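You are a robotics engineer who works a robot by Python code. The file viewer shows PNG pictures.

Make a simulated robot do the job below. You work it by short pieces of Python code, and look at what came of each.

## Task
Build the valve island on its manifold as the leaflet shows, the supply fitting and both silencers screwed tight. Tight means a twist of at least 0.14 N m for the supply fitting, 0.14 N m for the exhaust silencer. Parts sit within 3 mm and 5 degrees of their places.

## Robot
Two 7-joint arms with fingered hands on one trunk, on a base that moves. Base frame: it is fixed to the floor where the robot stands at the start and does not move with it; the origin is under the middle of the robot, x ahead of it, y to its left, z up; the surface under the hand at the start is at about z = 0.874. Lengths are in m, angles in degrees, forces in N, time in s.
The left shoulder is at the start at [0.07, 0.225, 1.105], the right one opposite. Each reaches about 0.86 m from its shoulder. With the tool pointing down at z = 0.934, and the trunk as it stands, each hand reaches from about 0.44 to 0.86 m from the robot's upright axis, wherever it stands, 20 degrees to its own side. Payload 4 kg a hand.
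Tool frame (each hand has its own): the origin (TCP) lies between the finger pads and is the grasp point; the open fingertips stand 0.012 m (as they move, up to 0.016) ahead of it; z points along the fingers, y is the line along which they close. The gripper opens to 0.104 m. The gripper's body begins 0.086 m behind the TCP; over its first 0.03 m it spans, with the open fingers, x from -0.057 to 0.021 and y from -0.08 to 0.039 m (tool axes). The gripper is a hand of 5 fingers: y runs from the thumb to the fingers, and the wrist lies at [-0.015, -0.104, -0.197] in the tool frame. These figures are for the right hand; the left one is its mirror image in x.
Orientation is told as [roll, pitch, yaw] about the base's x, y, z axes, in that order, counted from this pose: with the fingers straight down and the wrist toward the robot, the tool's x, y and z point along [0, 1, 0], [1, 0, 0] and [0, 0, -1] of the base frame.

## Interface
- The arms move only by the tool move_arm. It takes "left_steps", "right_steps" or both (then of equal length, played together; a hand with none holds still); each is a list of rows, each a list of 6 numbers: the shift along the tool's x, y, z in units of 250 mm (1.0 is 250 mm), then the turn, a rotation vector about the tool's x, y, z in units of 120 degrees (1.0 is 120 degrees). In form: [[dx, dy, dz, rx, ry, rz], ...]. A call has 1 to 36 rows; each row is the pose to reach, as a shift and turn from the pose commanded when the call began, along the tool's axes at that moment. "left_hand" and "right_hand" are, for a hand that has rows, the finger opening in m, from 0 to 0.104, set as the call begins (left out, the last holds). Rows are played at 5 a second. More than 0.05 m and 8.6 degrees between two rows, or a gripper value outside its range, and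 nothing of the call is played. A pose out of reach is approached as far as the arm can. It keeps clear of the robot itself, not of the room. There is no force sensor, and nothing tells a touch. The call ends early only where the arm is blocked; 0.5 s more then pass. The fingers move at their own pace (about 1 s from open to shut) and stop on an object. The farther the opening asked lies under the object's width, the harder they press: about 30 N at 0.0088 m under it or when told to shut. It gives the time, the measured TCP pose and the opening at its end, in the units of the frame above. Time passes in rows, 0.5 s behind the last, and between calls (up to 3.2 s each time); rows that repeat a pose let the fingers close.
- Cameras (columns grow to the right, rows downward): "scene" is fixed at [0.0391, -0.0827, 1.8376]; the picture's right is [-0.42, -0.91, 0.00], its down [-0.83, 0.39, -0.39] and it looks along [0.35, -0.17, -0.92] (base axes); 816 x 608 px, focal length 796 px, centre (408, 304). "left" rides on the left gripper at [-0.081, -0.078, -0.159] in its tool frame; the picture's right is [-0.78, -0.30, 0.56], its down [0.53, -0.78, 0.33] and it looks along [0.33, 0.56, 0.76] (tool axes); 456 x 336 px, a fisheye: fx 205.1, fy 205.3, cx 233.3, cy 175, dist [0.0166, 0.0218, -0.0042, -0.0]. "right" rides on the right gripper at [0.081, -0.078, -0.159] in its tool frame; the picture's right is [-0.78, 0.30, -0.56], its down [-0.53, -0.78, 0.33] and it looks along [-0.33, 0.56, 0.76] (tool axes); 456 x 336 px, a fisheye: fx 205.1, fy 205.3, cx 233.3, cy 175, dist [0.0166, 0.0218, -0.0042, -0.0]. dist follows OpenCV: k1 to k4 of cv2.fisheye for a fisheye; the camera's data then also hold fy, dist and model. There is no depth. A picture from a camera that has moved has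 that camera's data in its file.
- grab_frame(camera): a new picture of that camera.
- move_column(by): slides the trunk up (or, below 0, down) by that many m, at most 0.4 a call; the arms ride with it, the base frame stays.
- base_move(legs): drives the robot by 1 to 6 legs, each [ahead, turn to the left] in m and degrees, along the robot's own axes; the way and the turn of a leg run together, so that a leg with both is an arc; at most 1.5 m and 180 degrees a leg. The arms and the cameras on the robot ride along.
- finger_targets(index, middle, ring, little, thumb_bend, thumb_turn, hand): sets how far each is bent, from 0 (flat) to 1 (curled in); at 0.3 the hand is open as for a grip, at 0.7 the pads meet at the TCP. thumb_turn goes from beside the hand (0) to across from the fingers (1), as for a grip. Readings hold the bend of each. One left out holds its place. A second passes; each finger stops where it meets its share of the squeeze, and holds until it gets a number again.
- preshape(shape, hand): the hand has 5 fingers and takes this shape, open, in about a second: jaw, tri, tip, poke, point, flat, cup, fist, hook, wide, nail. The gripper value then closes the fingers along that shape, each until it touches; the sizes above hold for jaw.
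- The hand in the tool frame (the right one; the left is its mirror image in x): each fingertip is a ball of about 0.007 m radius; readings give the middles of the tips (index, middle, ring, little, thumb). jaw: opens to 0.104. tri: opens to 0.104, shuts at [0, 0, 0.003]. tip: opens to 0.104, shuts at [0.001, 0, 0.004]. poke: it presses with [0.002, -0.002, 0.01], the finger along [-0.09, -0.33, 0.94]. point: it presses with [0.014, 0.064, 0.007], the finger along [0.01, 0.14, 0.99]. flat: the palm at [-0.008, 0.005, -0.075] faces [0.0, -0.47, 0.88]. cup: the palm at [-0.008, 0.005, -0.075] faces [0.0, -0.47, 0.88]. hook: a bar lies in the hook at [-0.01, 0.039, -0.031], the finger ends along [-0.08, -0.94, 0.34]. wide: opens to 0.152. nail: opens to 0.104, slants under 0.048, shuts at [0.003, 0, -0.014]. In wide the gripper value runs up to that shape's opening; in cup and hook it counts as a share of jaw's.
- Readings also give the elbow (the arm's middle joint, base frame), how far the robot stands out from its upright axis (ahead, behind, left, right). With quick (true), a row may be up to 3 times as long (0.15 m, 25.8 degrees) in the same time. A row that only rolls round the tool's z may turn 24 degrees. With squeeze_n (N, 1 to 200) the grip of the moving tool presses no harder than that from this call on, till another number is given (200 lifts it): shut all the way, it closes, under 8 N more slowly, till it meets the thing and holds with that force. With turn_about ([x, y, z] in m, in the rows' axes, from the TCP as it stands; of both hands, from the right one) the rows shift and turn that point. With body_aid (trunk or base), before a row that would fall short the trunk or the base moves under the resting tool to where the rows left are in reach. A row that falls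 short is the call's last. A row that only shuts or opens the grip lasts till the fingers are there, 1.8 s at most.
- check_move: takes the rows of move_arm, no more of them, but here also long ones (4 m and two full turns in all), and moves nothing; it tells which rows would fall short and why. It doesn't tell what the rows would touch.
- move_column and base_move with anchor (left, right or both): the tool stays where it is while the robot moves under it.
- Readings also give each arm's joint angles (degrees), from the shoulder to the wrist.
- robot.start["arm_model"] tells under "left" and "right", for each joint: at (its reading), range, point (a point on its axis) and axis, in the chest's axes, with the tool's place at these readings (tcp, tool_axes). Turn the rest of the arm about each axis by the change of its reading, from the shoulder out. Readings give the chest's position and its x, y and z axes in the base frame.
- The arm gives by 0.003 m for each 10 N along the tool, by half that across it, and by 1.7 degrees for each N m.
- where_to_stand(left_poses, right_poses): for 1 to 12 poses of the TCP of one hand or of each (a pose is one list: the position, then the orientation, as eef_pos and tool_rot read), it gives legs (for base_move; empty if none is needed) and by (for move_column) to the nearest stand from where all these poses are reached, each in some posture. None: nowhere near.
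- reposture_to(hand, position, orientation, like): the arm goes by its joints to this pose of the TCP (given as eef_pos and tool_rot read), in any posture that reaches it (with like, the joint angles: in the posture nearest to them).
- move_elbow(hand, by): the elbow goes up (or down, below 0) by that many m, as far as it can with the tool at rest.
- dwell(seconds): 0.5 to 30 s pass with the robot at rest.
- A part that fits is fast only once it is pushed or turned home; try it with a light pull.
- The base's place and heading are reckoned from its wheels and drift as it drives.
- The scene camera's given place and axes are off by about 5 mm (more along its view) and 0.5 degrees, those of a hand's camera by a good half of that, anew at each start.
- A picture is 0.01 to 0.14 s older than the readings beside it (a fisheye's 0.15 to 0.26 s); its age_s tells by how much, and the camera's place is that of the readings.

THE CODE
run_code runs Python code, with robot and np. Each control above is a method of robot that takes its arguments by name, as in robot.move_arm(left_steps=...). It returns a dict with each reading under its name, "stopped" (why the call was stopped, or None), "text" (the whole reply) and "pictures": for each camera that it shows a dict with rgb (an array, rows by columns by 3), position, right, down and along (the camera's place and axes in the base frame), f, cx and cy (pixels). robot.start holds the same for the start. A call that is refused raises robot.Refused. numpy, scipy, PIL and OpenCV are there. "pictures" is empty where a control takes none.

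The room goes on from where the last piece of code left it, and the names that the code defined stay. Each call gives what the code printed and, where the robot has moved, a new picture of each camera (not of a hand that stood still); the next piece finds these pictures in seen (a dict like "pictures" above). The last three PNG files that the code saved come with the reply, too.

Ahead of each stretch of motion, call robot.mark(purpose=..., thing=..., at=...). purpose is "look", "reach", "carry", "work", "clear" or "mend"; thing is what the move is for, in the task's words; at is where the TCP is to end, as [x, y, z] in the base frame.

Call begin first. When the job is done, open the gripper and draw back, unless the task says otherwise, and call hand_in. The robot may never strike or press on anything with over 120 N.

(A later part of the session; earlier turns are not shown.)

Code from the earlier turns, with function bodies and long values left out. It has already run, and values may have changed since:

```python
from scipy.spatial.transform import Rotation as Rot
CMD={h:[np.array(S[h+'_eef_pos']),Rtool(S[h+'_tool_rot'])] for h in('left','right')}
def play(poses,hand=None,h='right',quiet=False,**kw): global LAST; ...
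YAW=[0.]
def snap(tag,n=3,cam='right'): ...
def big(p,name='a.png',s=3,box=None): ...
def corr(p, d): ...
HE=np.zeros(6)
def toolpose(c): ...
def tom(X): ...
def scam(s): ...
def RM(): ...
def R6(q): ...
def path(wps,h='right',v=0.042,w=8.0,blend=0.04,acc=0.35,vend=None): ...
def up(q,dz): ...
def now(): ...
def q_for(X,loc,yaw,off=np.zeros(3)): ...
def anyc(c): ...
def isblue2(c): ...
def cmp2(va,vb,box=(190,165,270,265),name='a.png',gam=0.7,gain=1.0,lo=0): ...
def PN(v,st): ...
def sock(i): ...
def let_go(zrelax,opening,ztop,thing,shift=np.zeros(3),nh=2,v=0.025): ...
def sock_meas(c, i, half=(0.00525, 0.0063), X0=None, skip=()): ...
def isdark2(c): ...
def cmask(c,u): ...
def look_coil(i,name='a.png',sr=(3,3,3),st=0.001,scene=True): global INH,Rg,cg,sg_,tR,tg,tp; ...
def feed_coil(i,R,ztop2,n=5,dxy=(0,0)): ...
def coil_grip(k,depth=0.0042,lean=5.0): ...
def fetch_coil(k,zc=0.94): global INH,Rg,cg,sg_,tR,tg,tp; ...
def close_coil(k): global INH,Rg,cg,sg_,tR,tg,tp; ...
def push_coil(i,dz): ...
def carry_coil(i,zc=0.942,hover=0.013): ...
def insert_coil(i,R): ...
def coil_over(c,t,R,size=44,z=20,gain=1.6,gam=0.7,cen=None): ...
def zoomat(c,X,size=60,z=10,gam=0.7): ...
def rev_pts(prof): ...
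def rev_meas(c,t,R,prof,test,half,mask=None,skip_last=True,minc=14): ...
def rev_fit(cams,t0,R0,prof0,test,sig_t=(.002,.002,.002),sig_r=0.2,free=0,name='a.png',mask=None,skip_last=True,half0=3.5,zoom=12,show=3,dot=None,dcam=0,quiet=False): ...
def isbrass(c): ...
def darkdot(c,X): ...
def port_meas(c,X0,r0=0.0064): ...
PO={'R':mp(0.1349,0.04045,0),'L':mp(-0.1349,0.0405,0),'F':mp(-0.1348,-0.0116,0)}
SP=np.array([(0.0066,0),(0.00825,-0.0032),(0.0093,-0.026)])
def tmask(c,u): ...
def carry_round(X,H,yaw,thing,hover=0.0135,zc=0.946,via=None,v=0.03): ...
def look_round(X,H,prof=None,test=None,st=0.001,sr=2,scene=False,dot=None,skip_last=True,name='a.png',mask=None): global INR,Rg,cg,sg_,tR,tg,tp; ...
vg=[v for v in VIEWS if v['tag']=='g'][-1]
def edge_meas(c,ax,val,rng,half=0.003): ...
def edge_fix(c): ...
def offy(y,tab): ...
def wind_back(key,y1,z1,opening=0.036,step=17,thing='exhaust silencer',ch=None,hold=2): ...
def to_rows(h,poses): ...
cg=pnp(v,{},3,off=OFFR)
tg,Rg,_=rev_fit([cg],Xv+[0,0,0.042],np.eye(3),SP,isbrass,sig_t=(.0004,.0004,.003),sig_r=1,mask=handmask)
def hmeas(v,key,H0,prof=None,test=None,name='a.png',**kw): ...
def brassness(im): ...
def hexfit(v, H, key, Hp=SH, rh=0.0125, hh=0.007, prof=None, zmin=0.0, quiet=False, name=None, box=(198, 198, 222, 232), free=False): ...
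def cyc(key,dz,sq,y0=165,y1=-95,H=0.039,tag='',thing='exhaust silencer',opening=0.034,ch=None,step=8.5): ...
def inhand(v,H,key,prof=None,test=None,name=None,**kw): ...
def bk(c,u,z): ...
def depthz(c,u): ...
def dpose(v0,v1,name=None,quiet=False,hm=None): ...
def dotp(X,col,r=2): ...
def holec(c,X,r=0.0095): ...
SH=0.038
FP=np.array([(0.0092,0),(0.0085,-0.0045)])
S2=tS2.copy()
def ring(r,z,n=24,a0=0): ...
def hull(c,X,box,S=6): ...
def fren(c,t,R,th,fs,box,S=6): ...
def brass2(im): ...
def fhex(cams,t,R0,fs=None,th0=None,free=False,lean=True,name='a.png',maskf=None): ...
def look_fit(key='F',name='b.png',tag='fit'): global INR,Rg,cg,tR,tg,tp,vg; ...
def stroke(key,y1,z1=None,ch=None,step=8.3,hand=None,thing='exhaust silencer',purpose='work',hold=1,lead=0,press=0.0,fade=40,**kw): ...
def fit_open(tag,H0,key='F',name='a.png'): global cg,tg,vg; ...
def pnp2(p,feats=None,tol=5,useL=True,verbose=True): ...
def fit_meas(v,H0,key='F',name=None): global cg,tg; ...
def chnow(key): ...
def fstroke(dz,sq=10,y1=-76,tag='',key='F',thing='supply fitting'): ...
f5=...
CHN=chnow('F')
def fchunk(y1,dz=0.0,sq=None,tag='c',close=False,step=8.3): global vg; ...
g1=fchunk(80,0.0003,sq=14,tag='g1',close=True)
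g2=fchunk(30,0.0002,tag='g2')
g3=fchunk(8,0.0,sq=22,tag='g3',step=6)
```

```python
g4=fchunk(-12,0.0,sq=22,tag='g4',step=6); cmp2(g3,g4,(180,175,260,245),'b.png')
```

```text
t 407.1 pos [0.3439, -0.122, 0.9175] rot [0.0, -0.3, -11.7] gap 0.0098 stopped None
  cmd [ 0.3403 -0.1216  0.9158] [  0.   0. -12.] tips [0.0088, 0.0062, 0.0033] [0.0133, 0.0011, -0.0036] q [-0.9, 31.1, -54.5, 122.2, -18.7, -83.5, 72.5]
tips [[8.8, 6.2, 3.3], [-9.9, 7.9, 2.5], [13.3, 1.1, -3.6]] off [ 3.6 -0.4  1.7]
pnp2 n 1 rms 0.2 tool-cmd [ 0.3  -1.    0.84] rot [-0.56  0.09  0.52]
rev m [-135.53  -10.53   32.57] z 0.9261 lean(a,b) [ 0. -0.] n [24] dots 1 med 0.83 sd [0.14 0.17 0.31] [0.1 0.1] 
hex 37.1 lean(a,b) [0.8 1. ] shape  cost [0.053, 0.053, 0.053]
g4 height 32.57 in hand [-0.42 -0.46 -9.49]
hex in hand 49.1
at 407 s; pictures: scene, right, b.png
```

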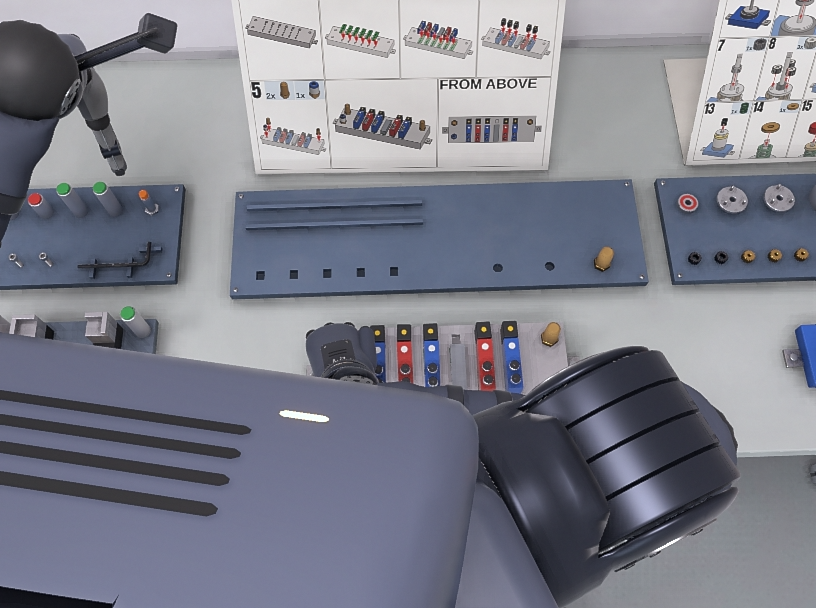

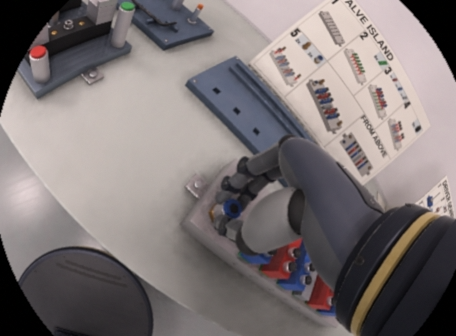

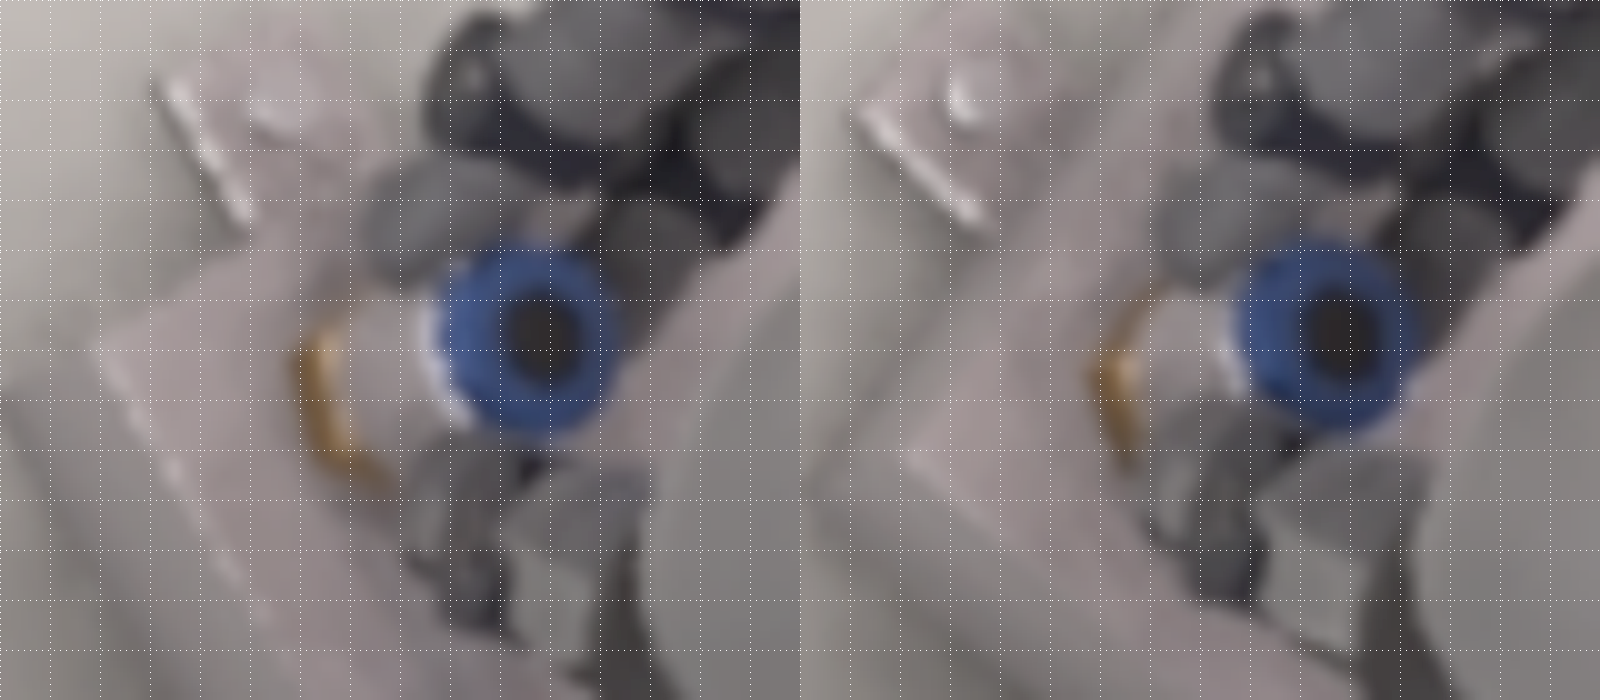

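```python
q=now()
robot.mark(purpose='clear',thing='supply fitting',at=list(map(float,q[:3])))
r=play([(q[:3],R6(q))]*2,hand=0.030); print(r['right_fingertips'])
g5=snap('g5',n=6); th=fit_meas(g5,0.0293,name='a.png'); cmp2(g4,g5,(180,175,260,245),'b.png')
```

```text
t 408.7 pos [0.3398, -0.1215, 0.9153] rot [0.0, 0.0, -12.0] gap 0.0298 stopped None
  cmd [ 0.3403 -0.1216  0.9158] [  0.   0. -12.] tips [0.0091, 0.0222, 0.0042] [0.0004, -0.0228, 0.0025] q [-1.1, 31.2, -54.5, 122.4, -18.7, -83.8, 72.5]
[[0.0091, 0.0222, 0.0042], [-0.0079, 0.0218, 0.0051], [-0.0248, -0.0068, -0.0557], [-0.0356, -0.0079, -0.0621], [0.0004, -0.0228, 0.0025]]
Traceback (most recent call last):
  File "code177", line 19, in fit_meas
    cg=pnp2(v); tp,tR=toolpose(cg)
  File "code177", line 13, in pnp2
    r=least_squares(f,np.zeros(6),x_scale=1e-3); c=corr(c0,r.x)
  File "code177", line 12, in f
    return np.r_[d[:3]/0.002,d[3:]/np.radians(0.35),soft((t-pc-OFFR)/[0.001,0.001,0.0007],2),soft(((proj(cc,X)-U)/sg).ravel())]
                                                                                                    ~~~~^^^^^^
  File "code3", line 18, in proj
    X=np.asarray(X,float); q=(X-p['position'])@Rc(p)
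                              ~^~~~~~~~~~~~~~
ValueError: operands could not be broadcast together with shapes (0,) (3,)
at 409 s; pictures: scene, right
```

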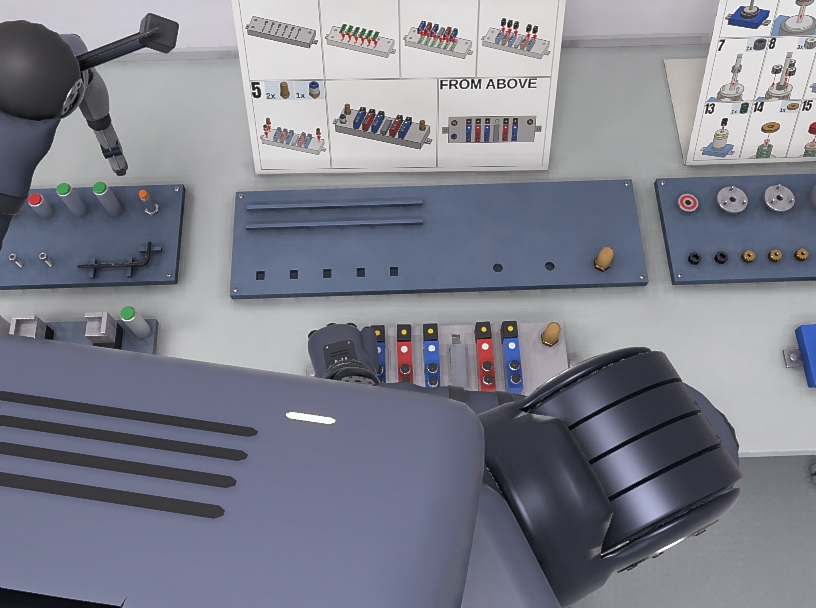

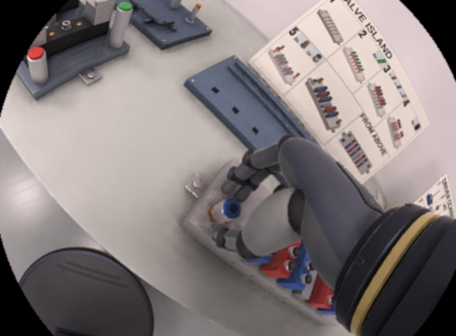

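```python
for v in (g1,g2,g3,g4,g5):
    c=corr(v,HE); t,_,_=rev_fit([c],PO['F']+[0,0,0.0292],np.eye(3),FP,isblue2,sig_t=(.004,.004,.0001),sig_r=0.1,mask=None,dot=(darkdot,0.0003),skip_last=False,name=None,quiet=True)
    print(v['tag'],end=' '); fhex([c],t,np.eye(3),name=None,maskf=None if v is g5 else tmask)
cmp2(g4,g5,(180,175,260,245),'b.png')
for a,b in ((g5,g4),): dpose(a,b)
```

```text
g1 hex 21.0 lean(a,b) [-1.3  1.1] shape  cost [0.013, 0.013, 0.013]
g2 hex 53.6 lean(a,b) [0.4 2.2] shape  cost [0.016, 0.016, 0.016]
g3 hex 42.0 lean(a,b) [0.3 2.7] shape  cost [0.026, 0.026, 0.026]
g4 hex 35.8 lean(a,b) [0.8 2.4] shape  cost [0.052, 0.052, 0.052]
g5 hex 35.3 lean(a,b) [1.2 1.5] shape  cost [0.039, 0.039, 0.039]
g5 -> g4 n 181 med 0.062 dt [0.21 0.73 0.03] drot [-0.089  0.068  0.507]
at 409 s; pictures: b.png
```

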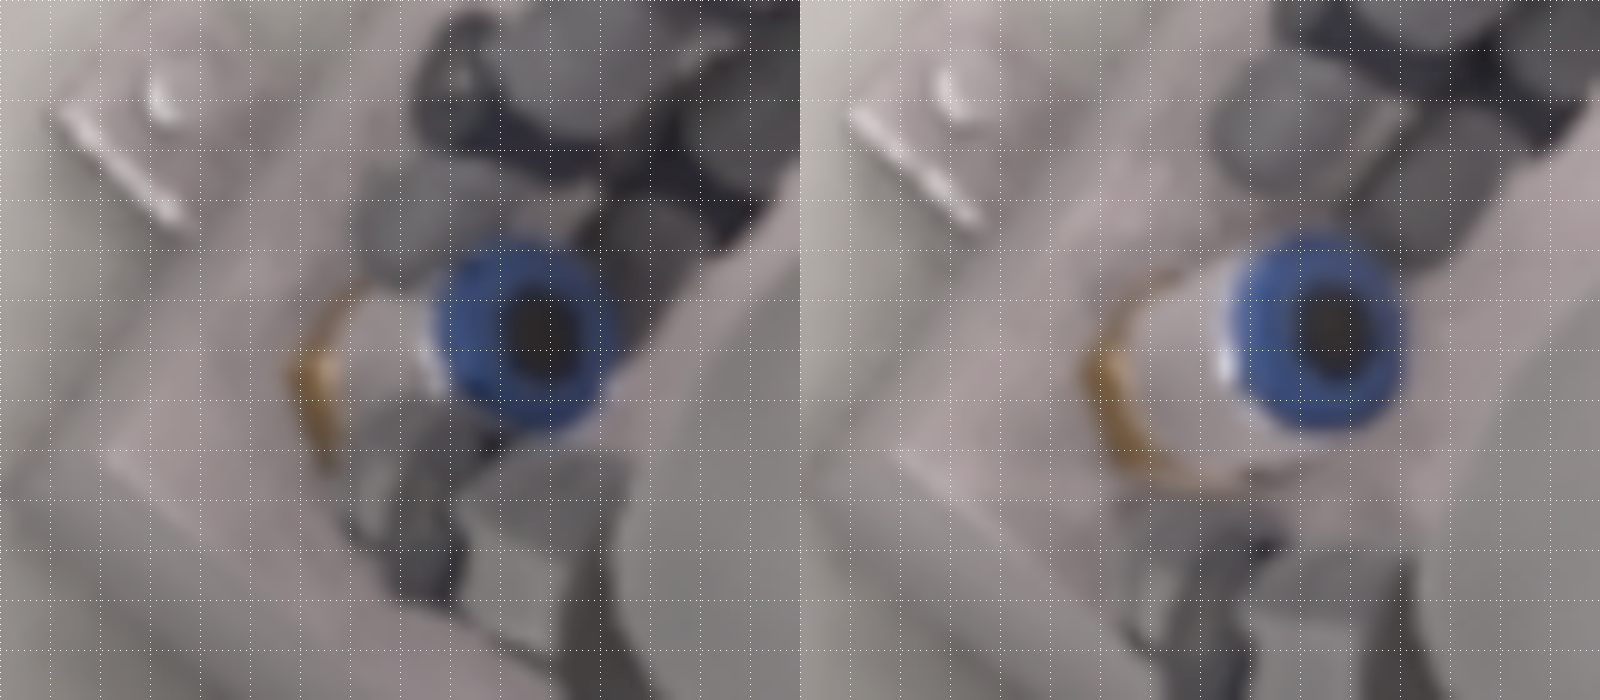

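```python
TRIC=np.array([-0.0006,-0.0002,0.003]); OFF2=np.array([-0.0013,-0.0014,0.0003])
qg=q_for(S2-[0,0,0.0105],TRIC,85,OFF2); q=now()
q0=q.copy(); q0[2]=0.966; q0[3]=-4
q1=qg.copy(); q1[2]=0.962; q1[3]=77
Q=path([q0,q1,qg],v=0.04,w=8.3,acc=0.3,vend=0.15,blend=0.02); Q=np.vstack([Q]+[Q[-1]]*2)
print(len(Q)); print(np.c_[np.array([tom(x[:3]) for x in Q])*1000,Q[:,3]].round(1))
tx=robot.check_move(right_steps=to_rows('right',[(x[:3],R6(x)) for x in Q[:36]]))['text']; print(tx)
```

```text
19
[[-136.7  -10.8   33.5  -10.2]
 [-136.5  -10.7   56.2   -6.5]
 [-117.3   -1.9   72.2    0.4]
 [ -83.    13.8   71.8    8.3]
 [ -48.7   29.5   71.4   16.1]
 [ -14.4   45.2   71.1   23.9]
 [  19.9   61.    70.7   31.7]
 [  54.1   76.7   70.3   39.6]
 [  88.4   92.4   69.9   47.4]
 [ 122.7  108.1   69.5   55.2]
 [ 157.   123.8   69.1   63. ]
 [ 187.9  138.    68.8   70.1]
 [ 211.6  148.8   65.3   76. ]
 [ 218.2  151.8   46.2   80.2]
 [ 218.2  151.8   29.3   82.6]
 [ 218.2  151.8   17.9   84.2]
 [ 218.2  151.8   12.3   85. ]
 [ 218.2  151.8   12.3   85. ]
 [ 218.2  151.8   12.3   85. ]]
every row is in reach
right fingertips at the last pose, as now bent (base frame): [[0.341, -0.489, 0.902], [0.358, -0.491, 0.902], [0.373, -0.521, 0.961], [0.384, -0.523, 0.968], [0.346, -0.535, 0.903]]
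at 409 s; pictures: scene
```

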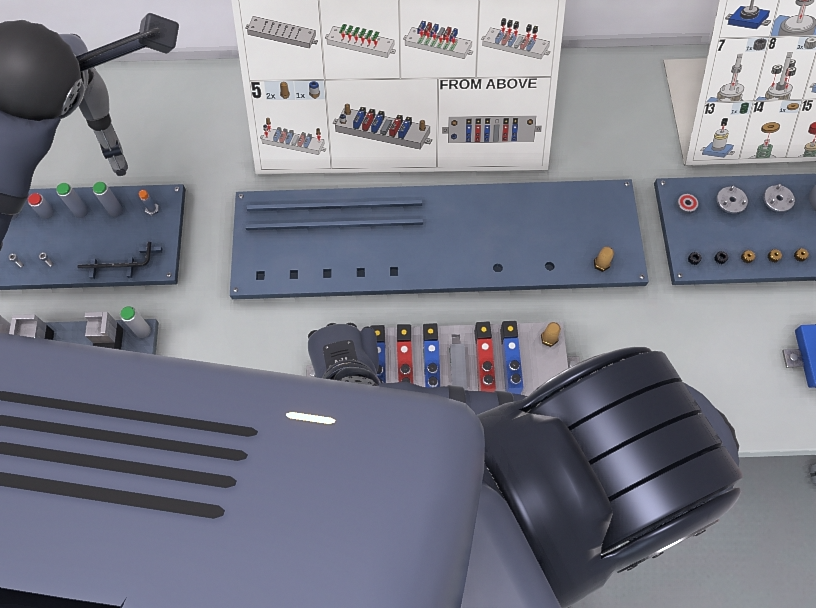

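```python
robot.mark(purpose='reach',thing='exhaust silencer',at=list(map(float,qg[:3])))
r=play([(x[:3],R6(x)) for x in Q],hand=0.033); YAW[0]=85
vS=snap('s2_open',n=6); cS=pnp2(vS,useL=False); sS=scam(snap('s',cam='scene'))
tS,RS,_=rev_fit([cS,sS],S2,np.eye(3),SP,isbrass,sig_t=(.002,.002,.0004),sig_r=0.1,mask=tmask)
tp,tR=toolpose(cS); print('in hand',(tR.T@(tS-tp)*1000).round(2)); big(vS,'b.png',3)
```

```text
t 413.2 pos [0.3471, -0.5106, 0.9058] rot [0.1, -0.3, 84.9] gap 0.0325 stopped None
  cmd [ 0.3484 -0.512   0.9059] [ 0.  0. 85.] tips [0.0093, 0.0223, 0.0038] [-0.0005, -0.0248, 0.0033] q [20.9, 72.1, -56.2, 62.7, 129.8, -66.3, -121.7]
pnp2 n 6 rms 0.12 tool-cmd [-1.45 -1.35  0.25] rot [-0.02 -0.09  0.21]
rev m [220.03 152.12  19.91] z 0.9135 lean(a,b) [0. 0.] n [24, 9] dots 0 med 0.23 sd [0.19 0.12 0.27] [0.1 0.1] 
in hand [-1.01 -0.39 -7.37]
at 413 s; pictures: scene, right, a.png, b.png
```

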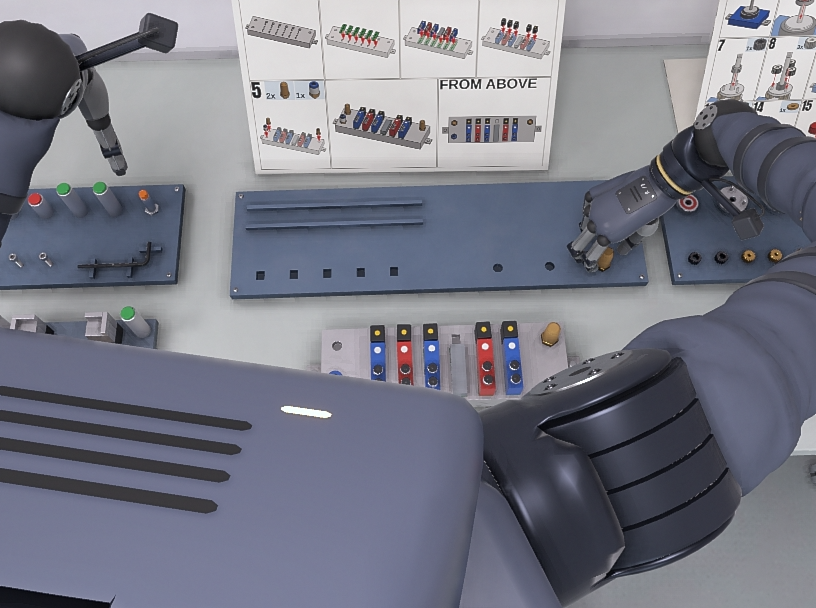

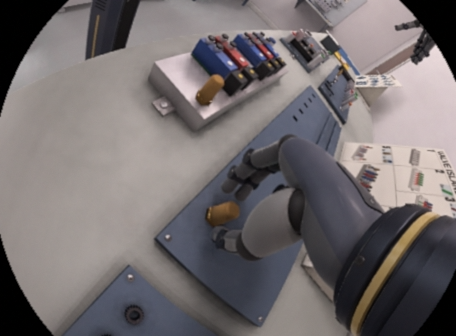

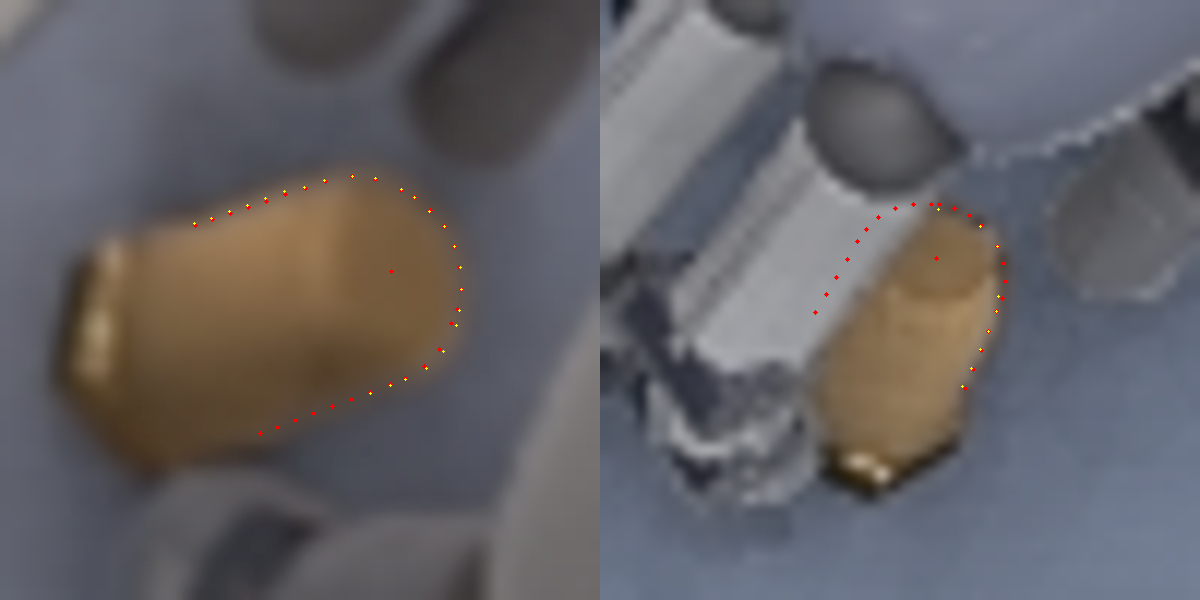

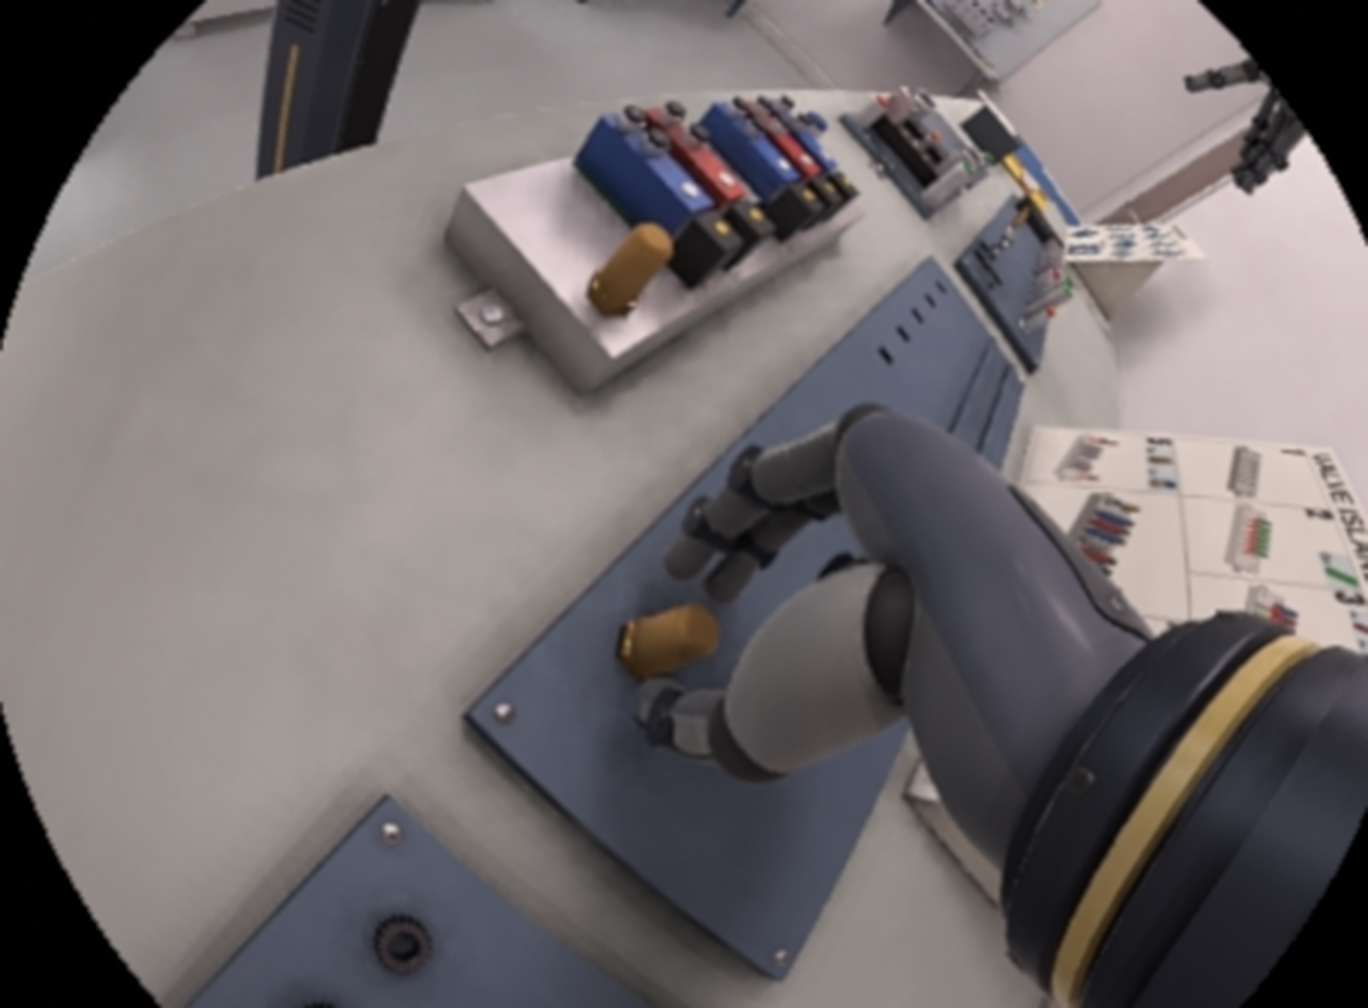

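```python
q=now()
robot.mark(purpose='reach',thing='exhaust silencer',at=list(map(float,q[:3])))
r=play([tuple(CMD['right'])],hand=0.0,squeeze_n=10); print(r['right_fingertips'])
robot.mark(purpose='carry',thing='exhaust silencer',at=list(map(float,up(q,0.028)[:3])))
r=play([(x[:3],R6(x)) for x in [up(q,d) for d in (0.002,0.006,0.012,0.02,0.026,0.028,0.028)]]); print(r['right_fingertips'])
vT=snap('s2_lift',n=6); cT=pnp2(vT,useL=False); sT=scam(snap('s',cam='scene')); tp,tR=toolpose(cT)
tT,RT,_=rev_fit([cT,sT],tp+tR@np.array([-0.001,-0.0004,-0.0068]),np.eye(3),SP,isbrass,sig_t=(.002,.002,.001),sig_r=2,mask=tmask,name='a.png')
INR=(tR.T@(tT-tp),tR.T@RT[:,2]); print('in hand',(INR[0]*1000).round(2),np.degrees(INR[1][:2]).round(1)); cmp2(vS,vT,(180,175,260,245),'c.png')
```

```text
t 414.9 pos [0.3472, -0.5105, 0.906] rot [0.1, -0.2, 84.9] gap 0.0069 stopped None
  cmd [ 0.3484 -0.512   0.9059] [ 0.  0. 85.] tips [0.009, 0.0085, 0.006] [-0.0008, -0.0138, 0.0026] q [20.9, 72.1, -56.2, 62.8, 129.8, -66.3, -121.6]
[[0.009, 0.0085, 0.006], [-0.0088, 0.012, 0.0041], [-0.025, -0.007, -0.0589], [-0.0358, -0.008, -0.0648], [-0.0008, -0.0138, 0.0026]]
t 416.4 pos [0.3479, -0.5117, 0.935] rot [0.0, -0.3, 84.9] gap 0.0072 stopped None
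  cmd [ 0.3484 -0.512   0.9339] [ 0.  0. 85.] tips [0.0095, 0.0081, 0.0038] [-0.0008, -0.0138, 0.0026] q [20.6, 76.2, -55.2, 68.0, 130.5, -66.3, -119.0]
[[0.0095, 0.0081, 0.0038], [-0.008, 0.0112, 0.0039], [-0.0251, -0.0045, -0.0652], [-0.0373, -0.0055, -0.0709], [-0.0008, -0.0138, 0.0026]]
pnp2 n 7 rms 0.16 tool-cmd [-1.58 -1.98 -0.12] rot [-0.29 -0.06  0.16]
rev m [219.19 153.3   46.84] z 0.9404 lean(a,b) [-0.8 -1. ] n [23, 5] dots 0 med 0.54 sd [0.32 0.22 0.42] [1.  1.3] 
in hand [-2.47  0.65 -6.67] [0.6 0.8]
at 416 s; pictures: scene, right, a.png, c.png
```

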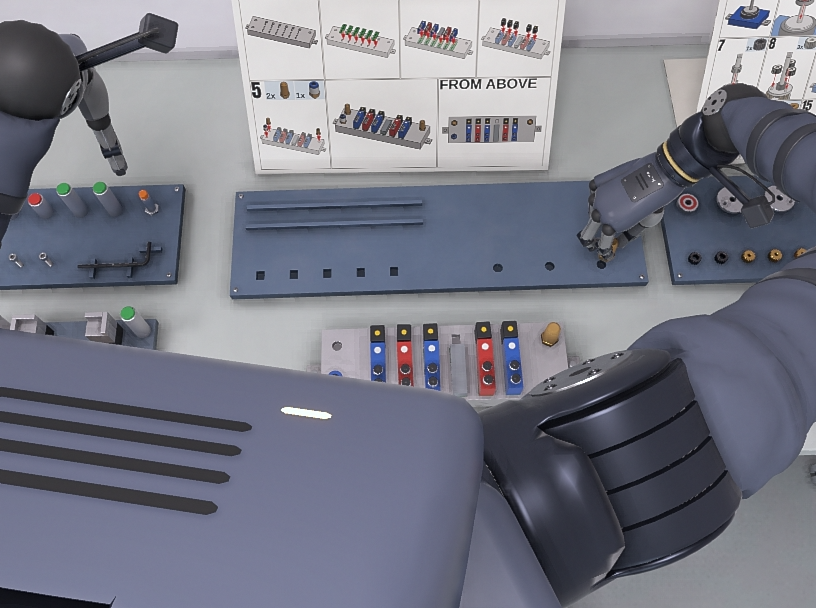

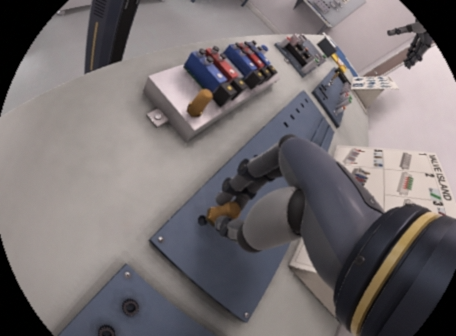

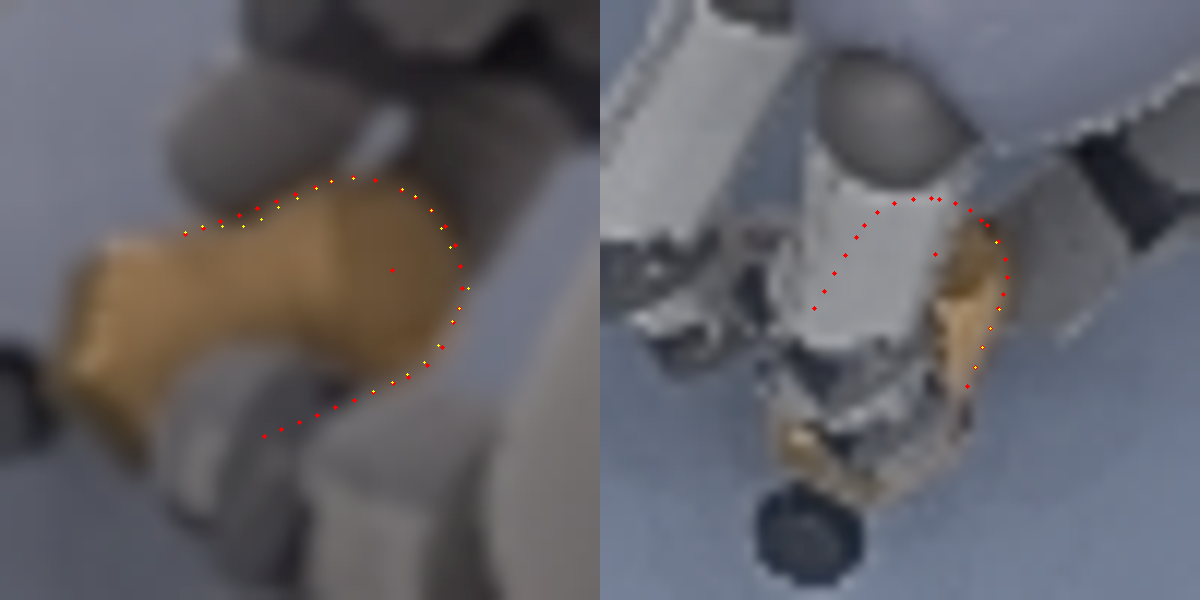

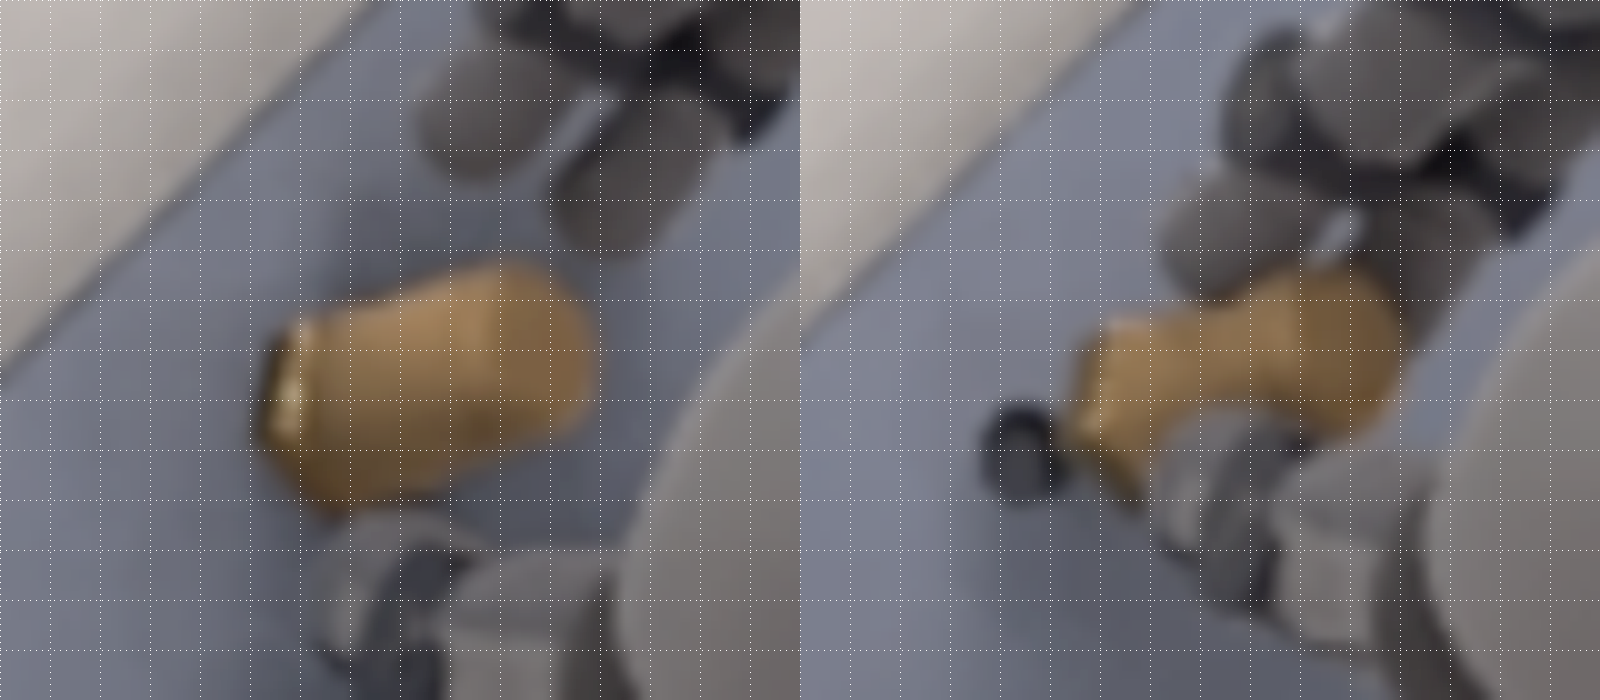

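```python
INR=(np.array([-0.0020,0.0003,-0.0070]),np.array([0.005,0.007,-1.0])/np.linalg.norm([0.005,0.007,-1.0]))
TIPL=INR[0]-INR[1]*(SH+0.008); OFF3=np.array([-0.0011,-0.0018,0.0003])
qT=q_for(PO['L']+[0,0,0.0045],TIPL,165,OFF3); q=now()
q1=q.copy(); q1[:2]+=(qT[:2]-q[:2])*0.25; q1[2]=0.973; q1[3]=103
q2=qT.copy(); q2[2]=0.973; q2[3]=160
Q=path([q1,q2,qT],v=0.036,w=8.0,acc=0.3,vend=0.17,blend=0.022); Q=np.vstack([Q]+[Q[-1]]*2)
print(len(Q)); print(np.c_[np.array([tom(x[:3]) for x in Q])*1000,Q[:,3]].round(1))
Qc=list(Q)+[np.r_[qT[:2],qT[2]-0.012,y,0,0] for y in np.linspace(165,-90,13)]
print(robot.check_move(right_steps=to_rows('right',[(x[:3],R6(x)) for x in Qc[:36]]))['text'])
```

```text
17
[[ 208.7  148.9   44.5   86.9]
 [ 189.8  143.    52.9   90.8]
 [ 161.5  134.1   65.5   96.6]
 [ 129.3  124.1   77.3  103.2]
 [  95.2  113.4   79.4  110.5]
 [  61.   102.7   79.4  117.9]
 [  26.8   92.    79.4  125.2]
 [  -7.4   81.3   79.4  132.6]
 [ -41.7   70.6   79.4  140. ]
 [ -75.9   59.9   79.4  147.4]
 [-105.    50.9   79.4  153.6]
 [-127.2   43.9   76.4  158.8]
 [-134.6   41.6   61.5  162.5]
 [-134.6   41.6   49.3  164.2]
 [-134.6   41.6   43.2  165. ]
 [-134.6   41.6   43.2  165. ]
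 [-134.6   41.6   43.2  165. ]]
every row is in reach
right fingertips at the last pose, as now bent (base frame): [[0.396, -0.153, 0.921], [0.379, -0.156, 0.921], [0.362, -0.141, 0.99], [0.35, -0.139, 0.995], [0.387, -0.131, 0.922]]
at 416 s; pictures: scene
```

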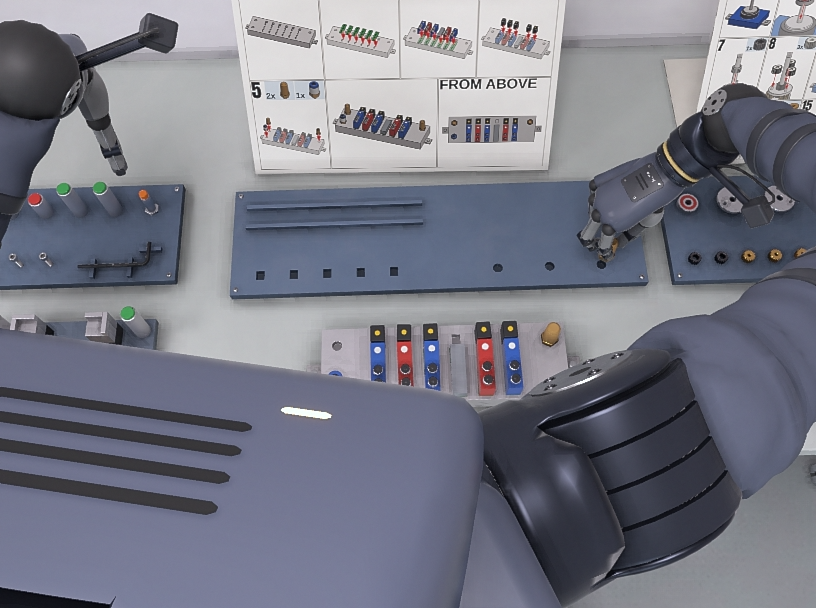

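```python
robot.mark(purpose='carry',thing='exhaust silencer',at=list(map(float,(qT[:3]-[0,0,0.008]))))
r=play([(x[:3],R6(x)) for x in Q]); YAW[0]=165
def look_sil(tag,key='L'):
    global vg,cg,tg,Rg,tp,tR
    vg=snap(tag,n=6); cg=pnp2(vg,useL=False); tp,tR=toolpose(cg)
    ax=tR@INR[1]; R0=Rot.from_rotvec(np.cross([0,0,1.],ax/np.linalg.norm(ax))).as_matrix()
    tg,Rg,_=rev_fit([cg],tp+tR@INR[0],R0,SP,isbrass,sig_t=(.001,.001,.0003),sig_r=0.7,mask=tmask,name='a.png')
    print('top err',((tom(tg)-tom(PO[key]))*1000).round(2),'tip err',((tom(tg+Rg@[0,0,-SH-0.008])-tom(PO[key]))*1000).round(2),'inh',(tR.T@(tg-tp)*1000).round(2),np.degrees((tR.T@Rg[:,2])[:2]).round(1))
    return vg
h1=look_sil('s2_hover'); print('L',port_meas(cg,PO['L'])); cmp2(vT,h1,(180,175,260,245),'c.png')
t,_,_=rev_fit([cg],PO['F']+[0,0,0.0292],np.eye(3),FP,isblue2,sig_t=(.002,.002,.0001),sig_r=0.1,mask=None,dot=(darkdot,0.0003),skip_last=False,name='b.png')
```

```text
t 420.2 pos [0.3868, -0.1458, 0.9369] rot [-0.1, -0.1, 165.2] gap 0.0072 stopped None
  cmd [ 0.3875 -0.1445  0.9368] [  0.   0. 165.] tips [0.0095, 0.0081, 0.0038] [-0.0008, -0.0138, 0.0026] q [47.5, 31.7, -73.4, 84.6, 88.9, -95.4, -116.0]
pnp2 n 10 rms 0.15 tool-cmd [-1.   -2.23  0.13] rot [0.27 0.01 0.39]
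rev m [-134.6    40.67   50.32] z 0.9439 lean(a,b) [ 0.6 -0.2] n [19] dots 0 med 0.43 sd [0.22 0.31 0.29] [0.7 0.6] 
top err [ 0.1  -0.33 50.32] tip err [-0.4  -0.14  4.33] inh [-2.6   0.52 -6.99] [0.3 0.4]
L (array([-134.76,   41.13]), np.float64(6.74), 17)
numpy/_core/fromnumeric.py:3860: RuntimeWarning: Mean of empty slice.
  return _methods._mean(a, axis=axis, dtype=dtype,
numpy/_core/_methods.py:144: RuntimeWarning: invalid value encountered in scalar divide
  ret = ret.dtype.type(ret / rcount)
rev m [-134.7  -11.1   29.2] z 0.9228 lean(a,b) [0. 0.] n [0] dots 0 med nan sd [2.  2.  0.1] [0.1 0.1]
at 420 s; pictures: scene, right, a.png, c.png, b.png
```

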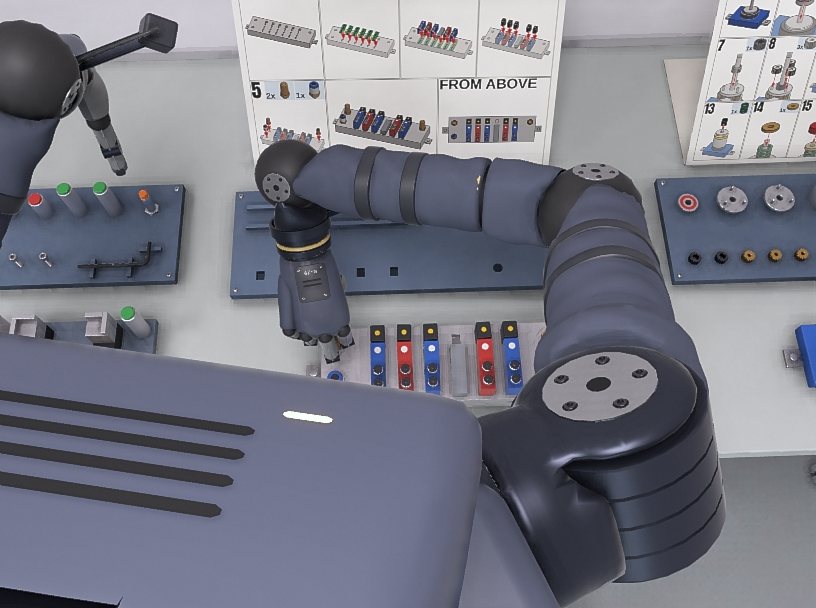

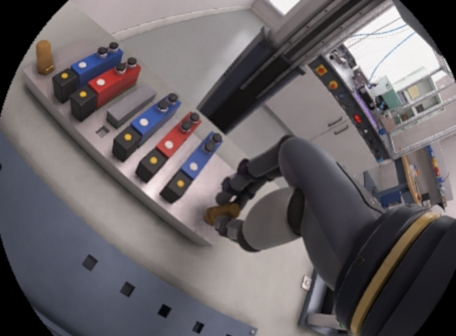

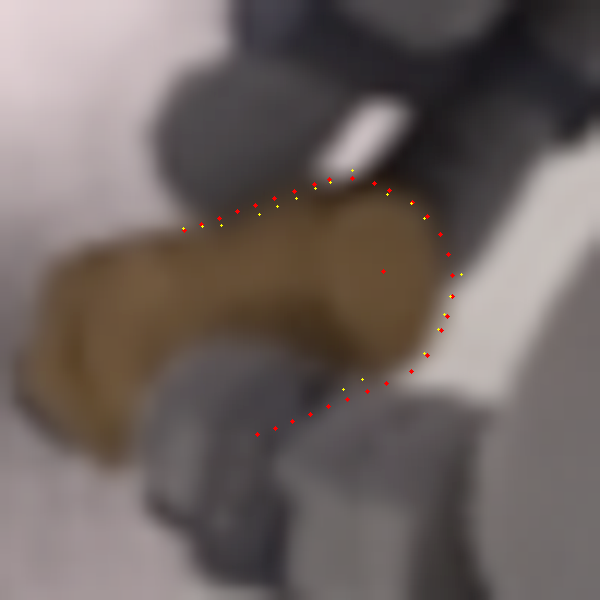

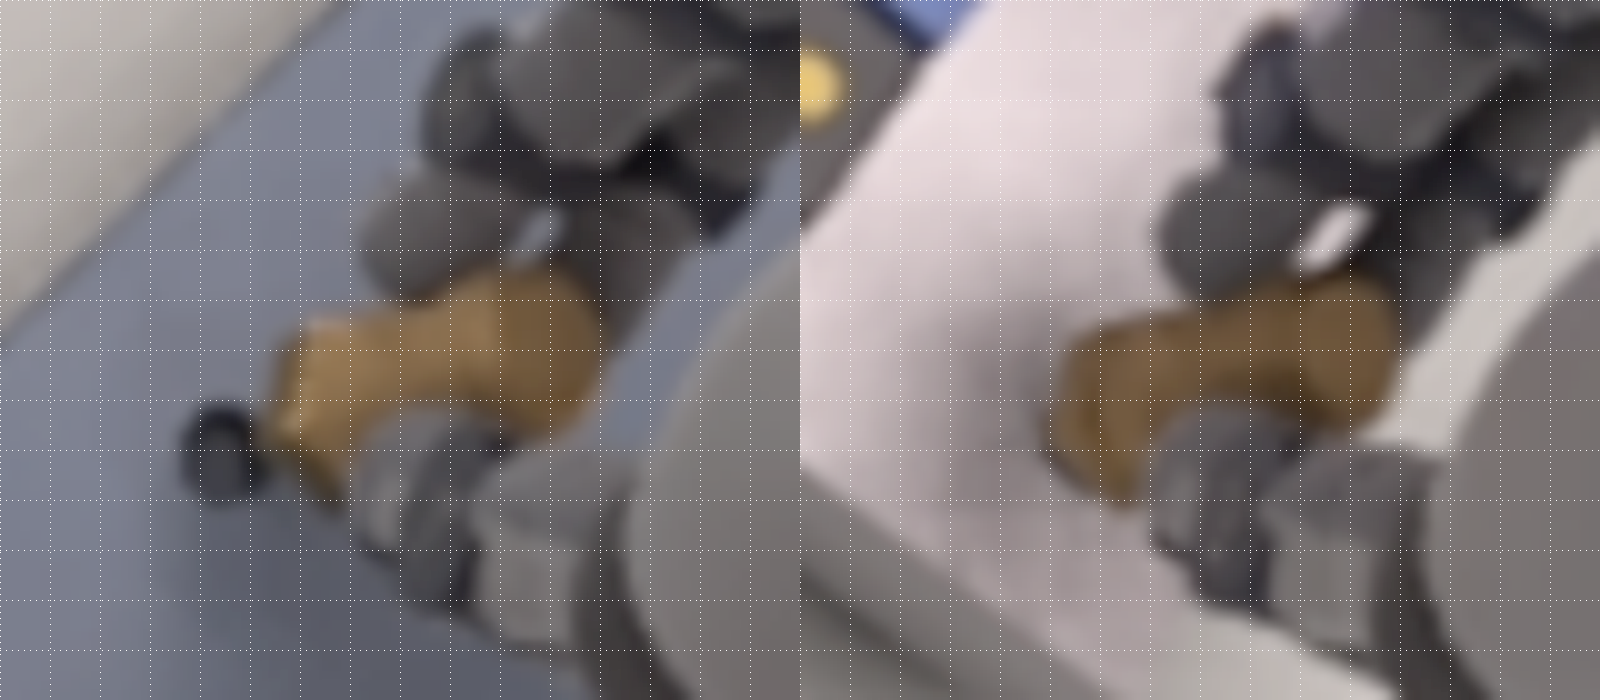

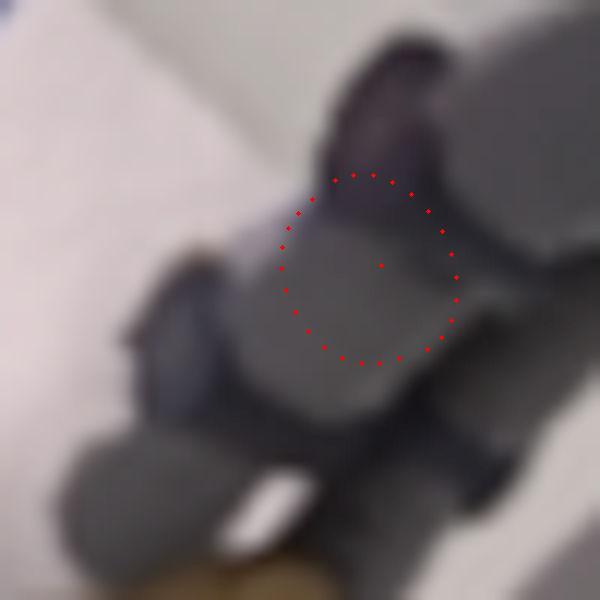

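```python
q=now(); sh=np.r_[RM()@np.array([0.0002,0.0002,0]),0,0,0]
robot.mark(purpose='carry',thing='exhaust silencer',at=list(map(float,up(q+sh,-0.0085)[:3])))
r=play([(x[:3],R6(x)) for x in [up(q+sh,-d) for d in (0.0015,0.0035,0.0055,0.007,0.008,0.0085,0.0085)]]); print(r['right_fingertips'])
h2=look_sil('s2_in'); cmp2(h1,h2,(180,175,260,245),'c.png')
```

```text
t 421.7 pos [0.387, -0.1456, 0.9295] rot [-0.1, -0.2, 165.1] gap 0.0079 stopped None
  cmd [ 0.3876 -0.1447  0.9283] [  0.   0. 165.] tips [0.0095, 0.0081, 0.0038] [-0.0008, -0.0138, 0.0026] q [48.0, 31.4, -75.0, 83.3, 89.3, -94.1, -116.8]
[[0.0095, 0.0081, 0.0038], [-0.009, 0.0114, 0.0038], [-0.0251, -0.0045, -0.0652], [-0.0373, -0.0055, -0.0709], [-0.0008, -0.0138, 0.0026]]
pnp2 n 10 rms 0.14 tool-cmd [-0.87 -1.64  0.46] rot [ 0.09 -0.02  0.43]
rev m [-134.91   40.56   42.19] z 0.9358 lean(a,b) [ 0.6 -0.4] n [17] dots 0 med 0.49 sd [0.25 0.27 0.29] [0.7 0.6] 
top err [-0.21 -0.44 42.19] tip err [-0.67 -0.13 -3.81] inh [-2.53  0.71 -7.02] [0.4 0.5]
at 422 s; pictures: scene, right, a.png, c.png
```

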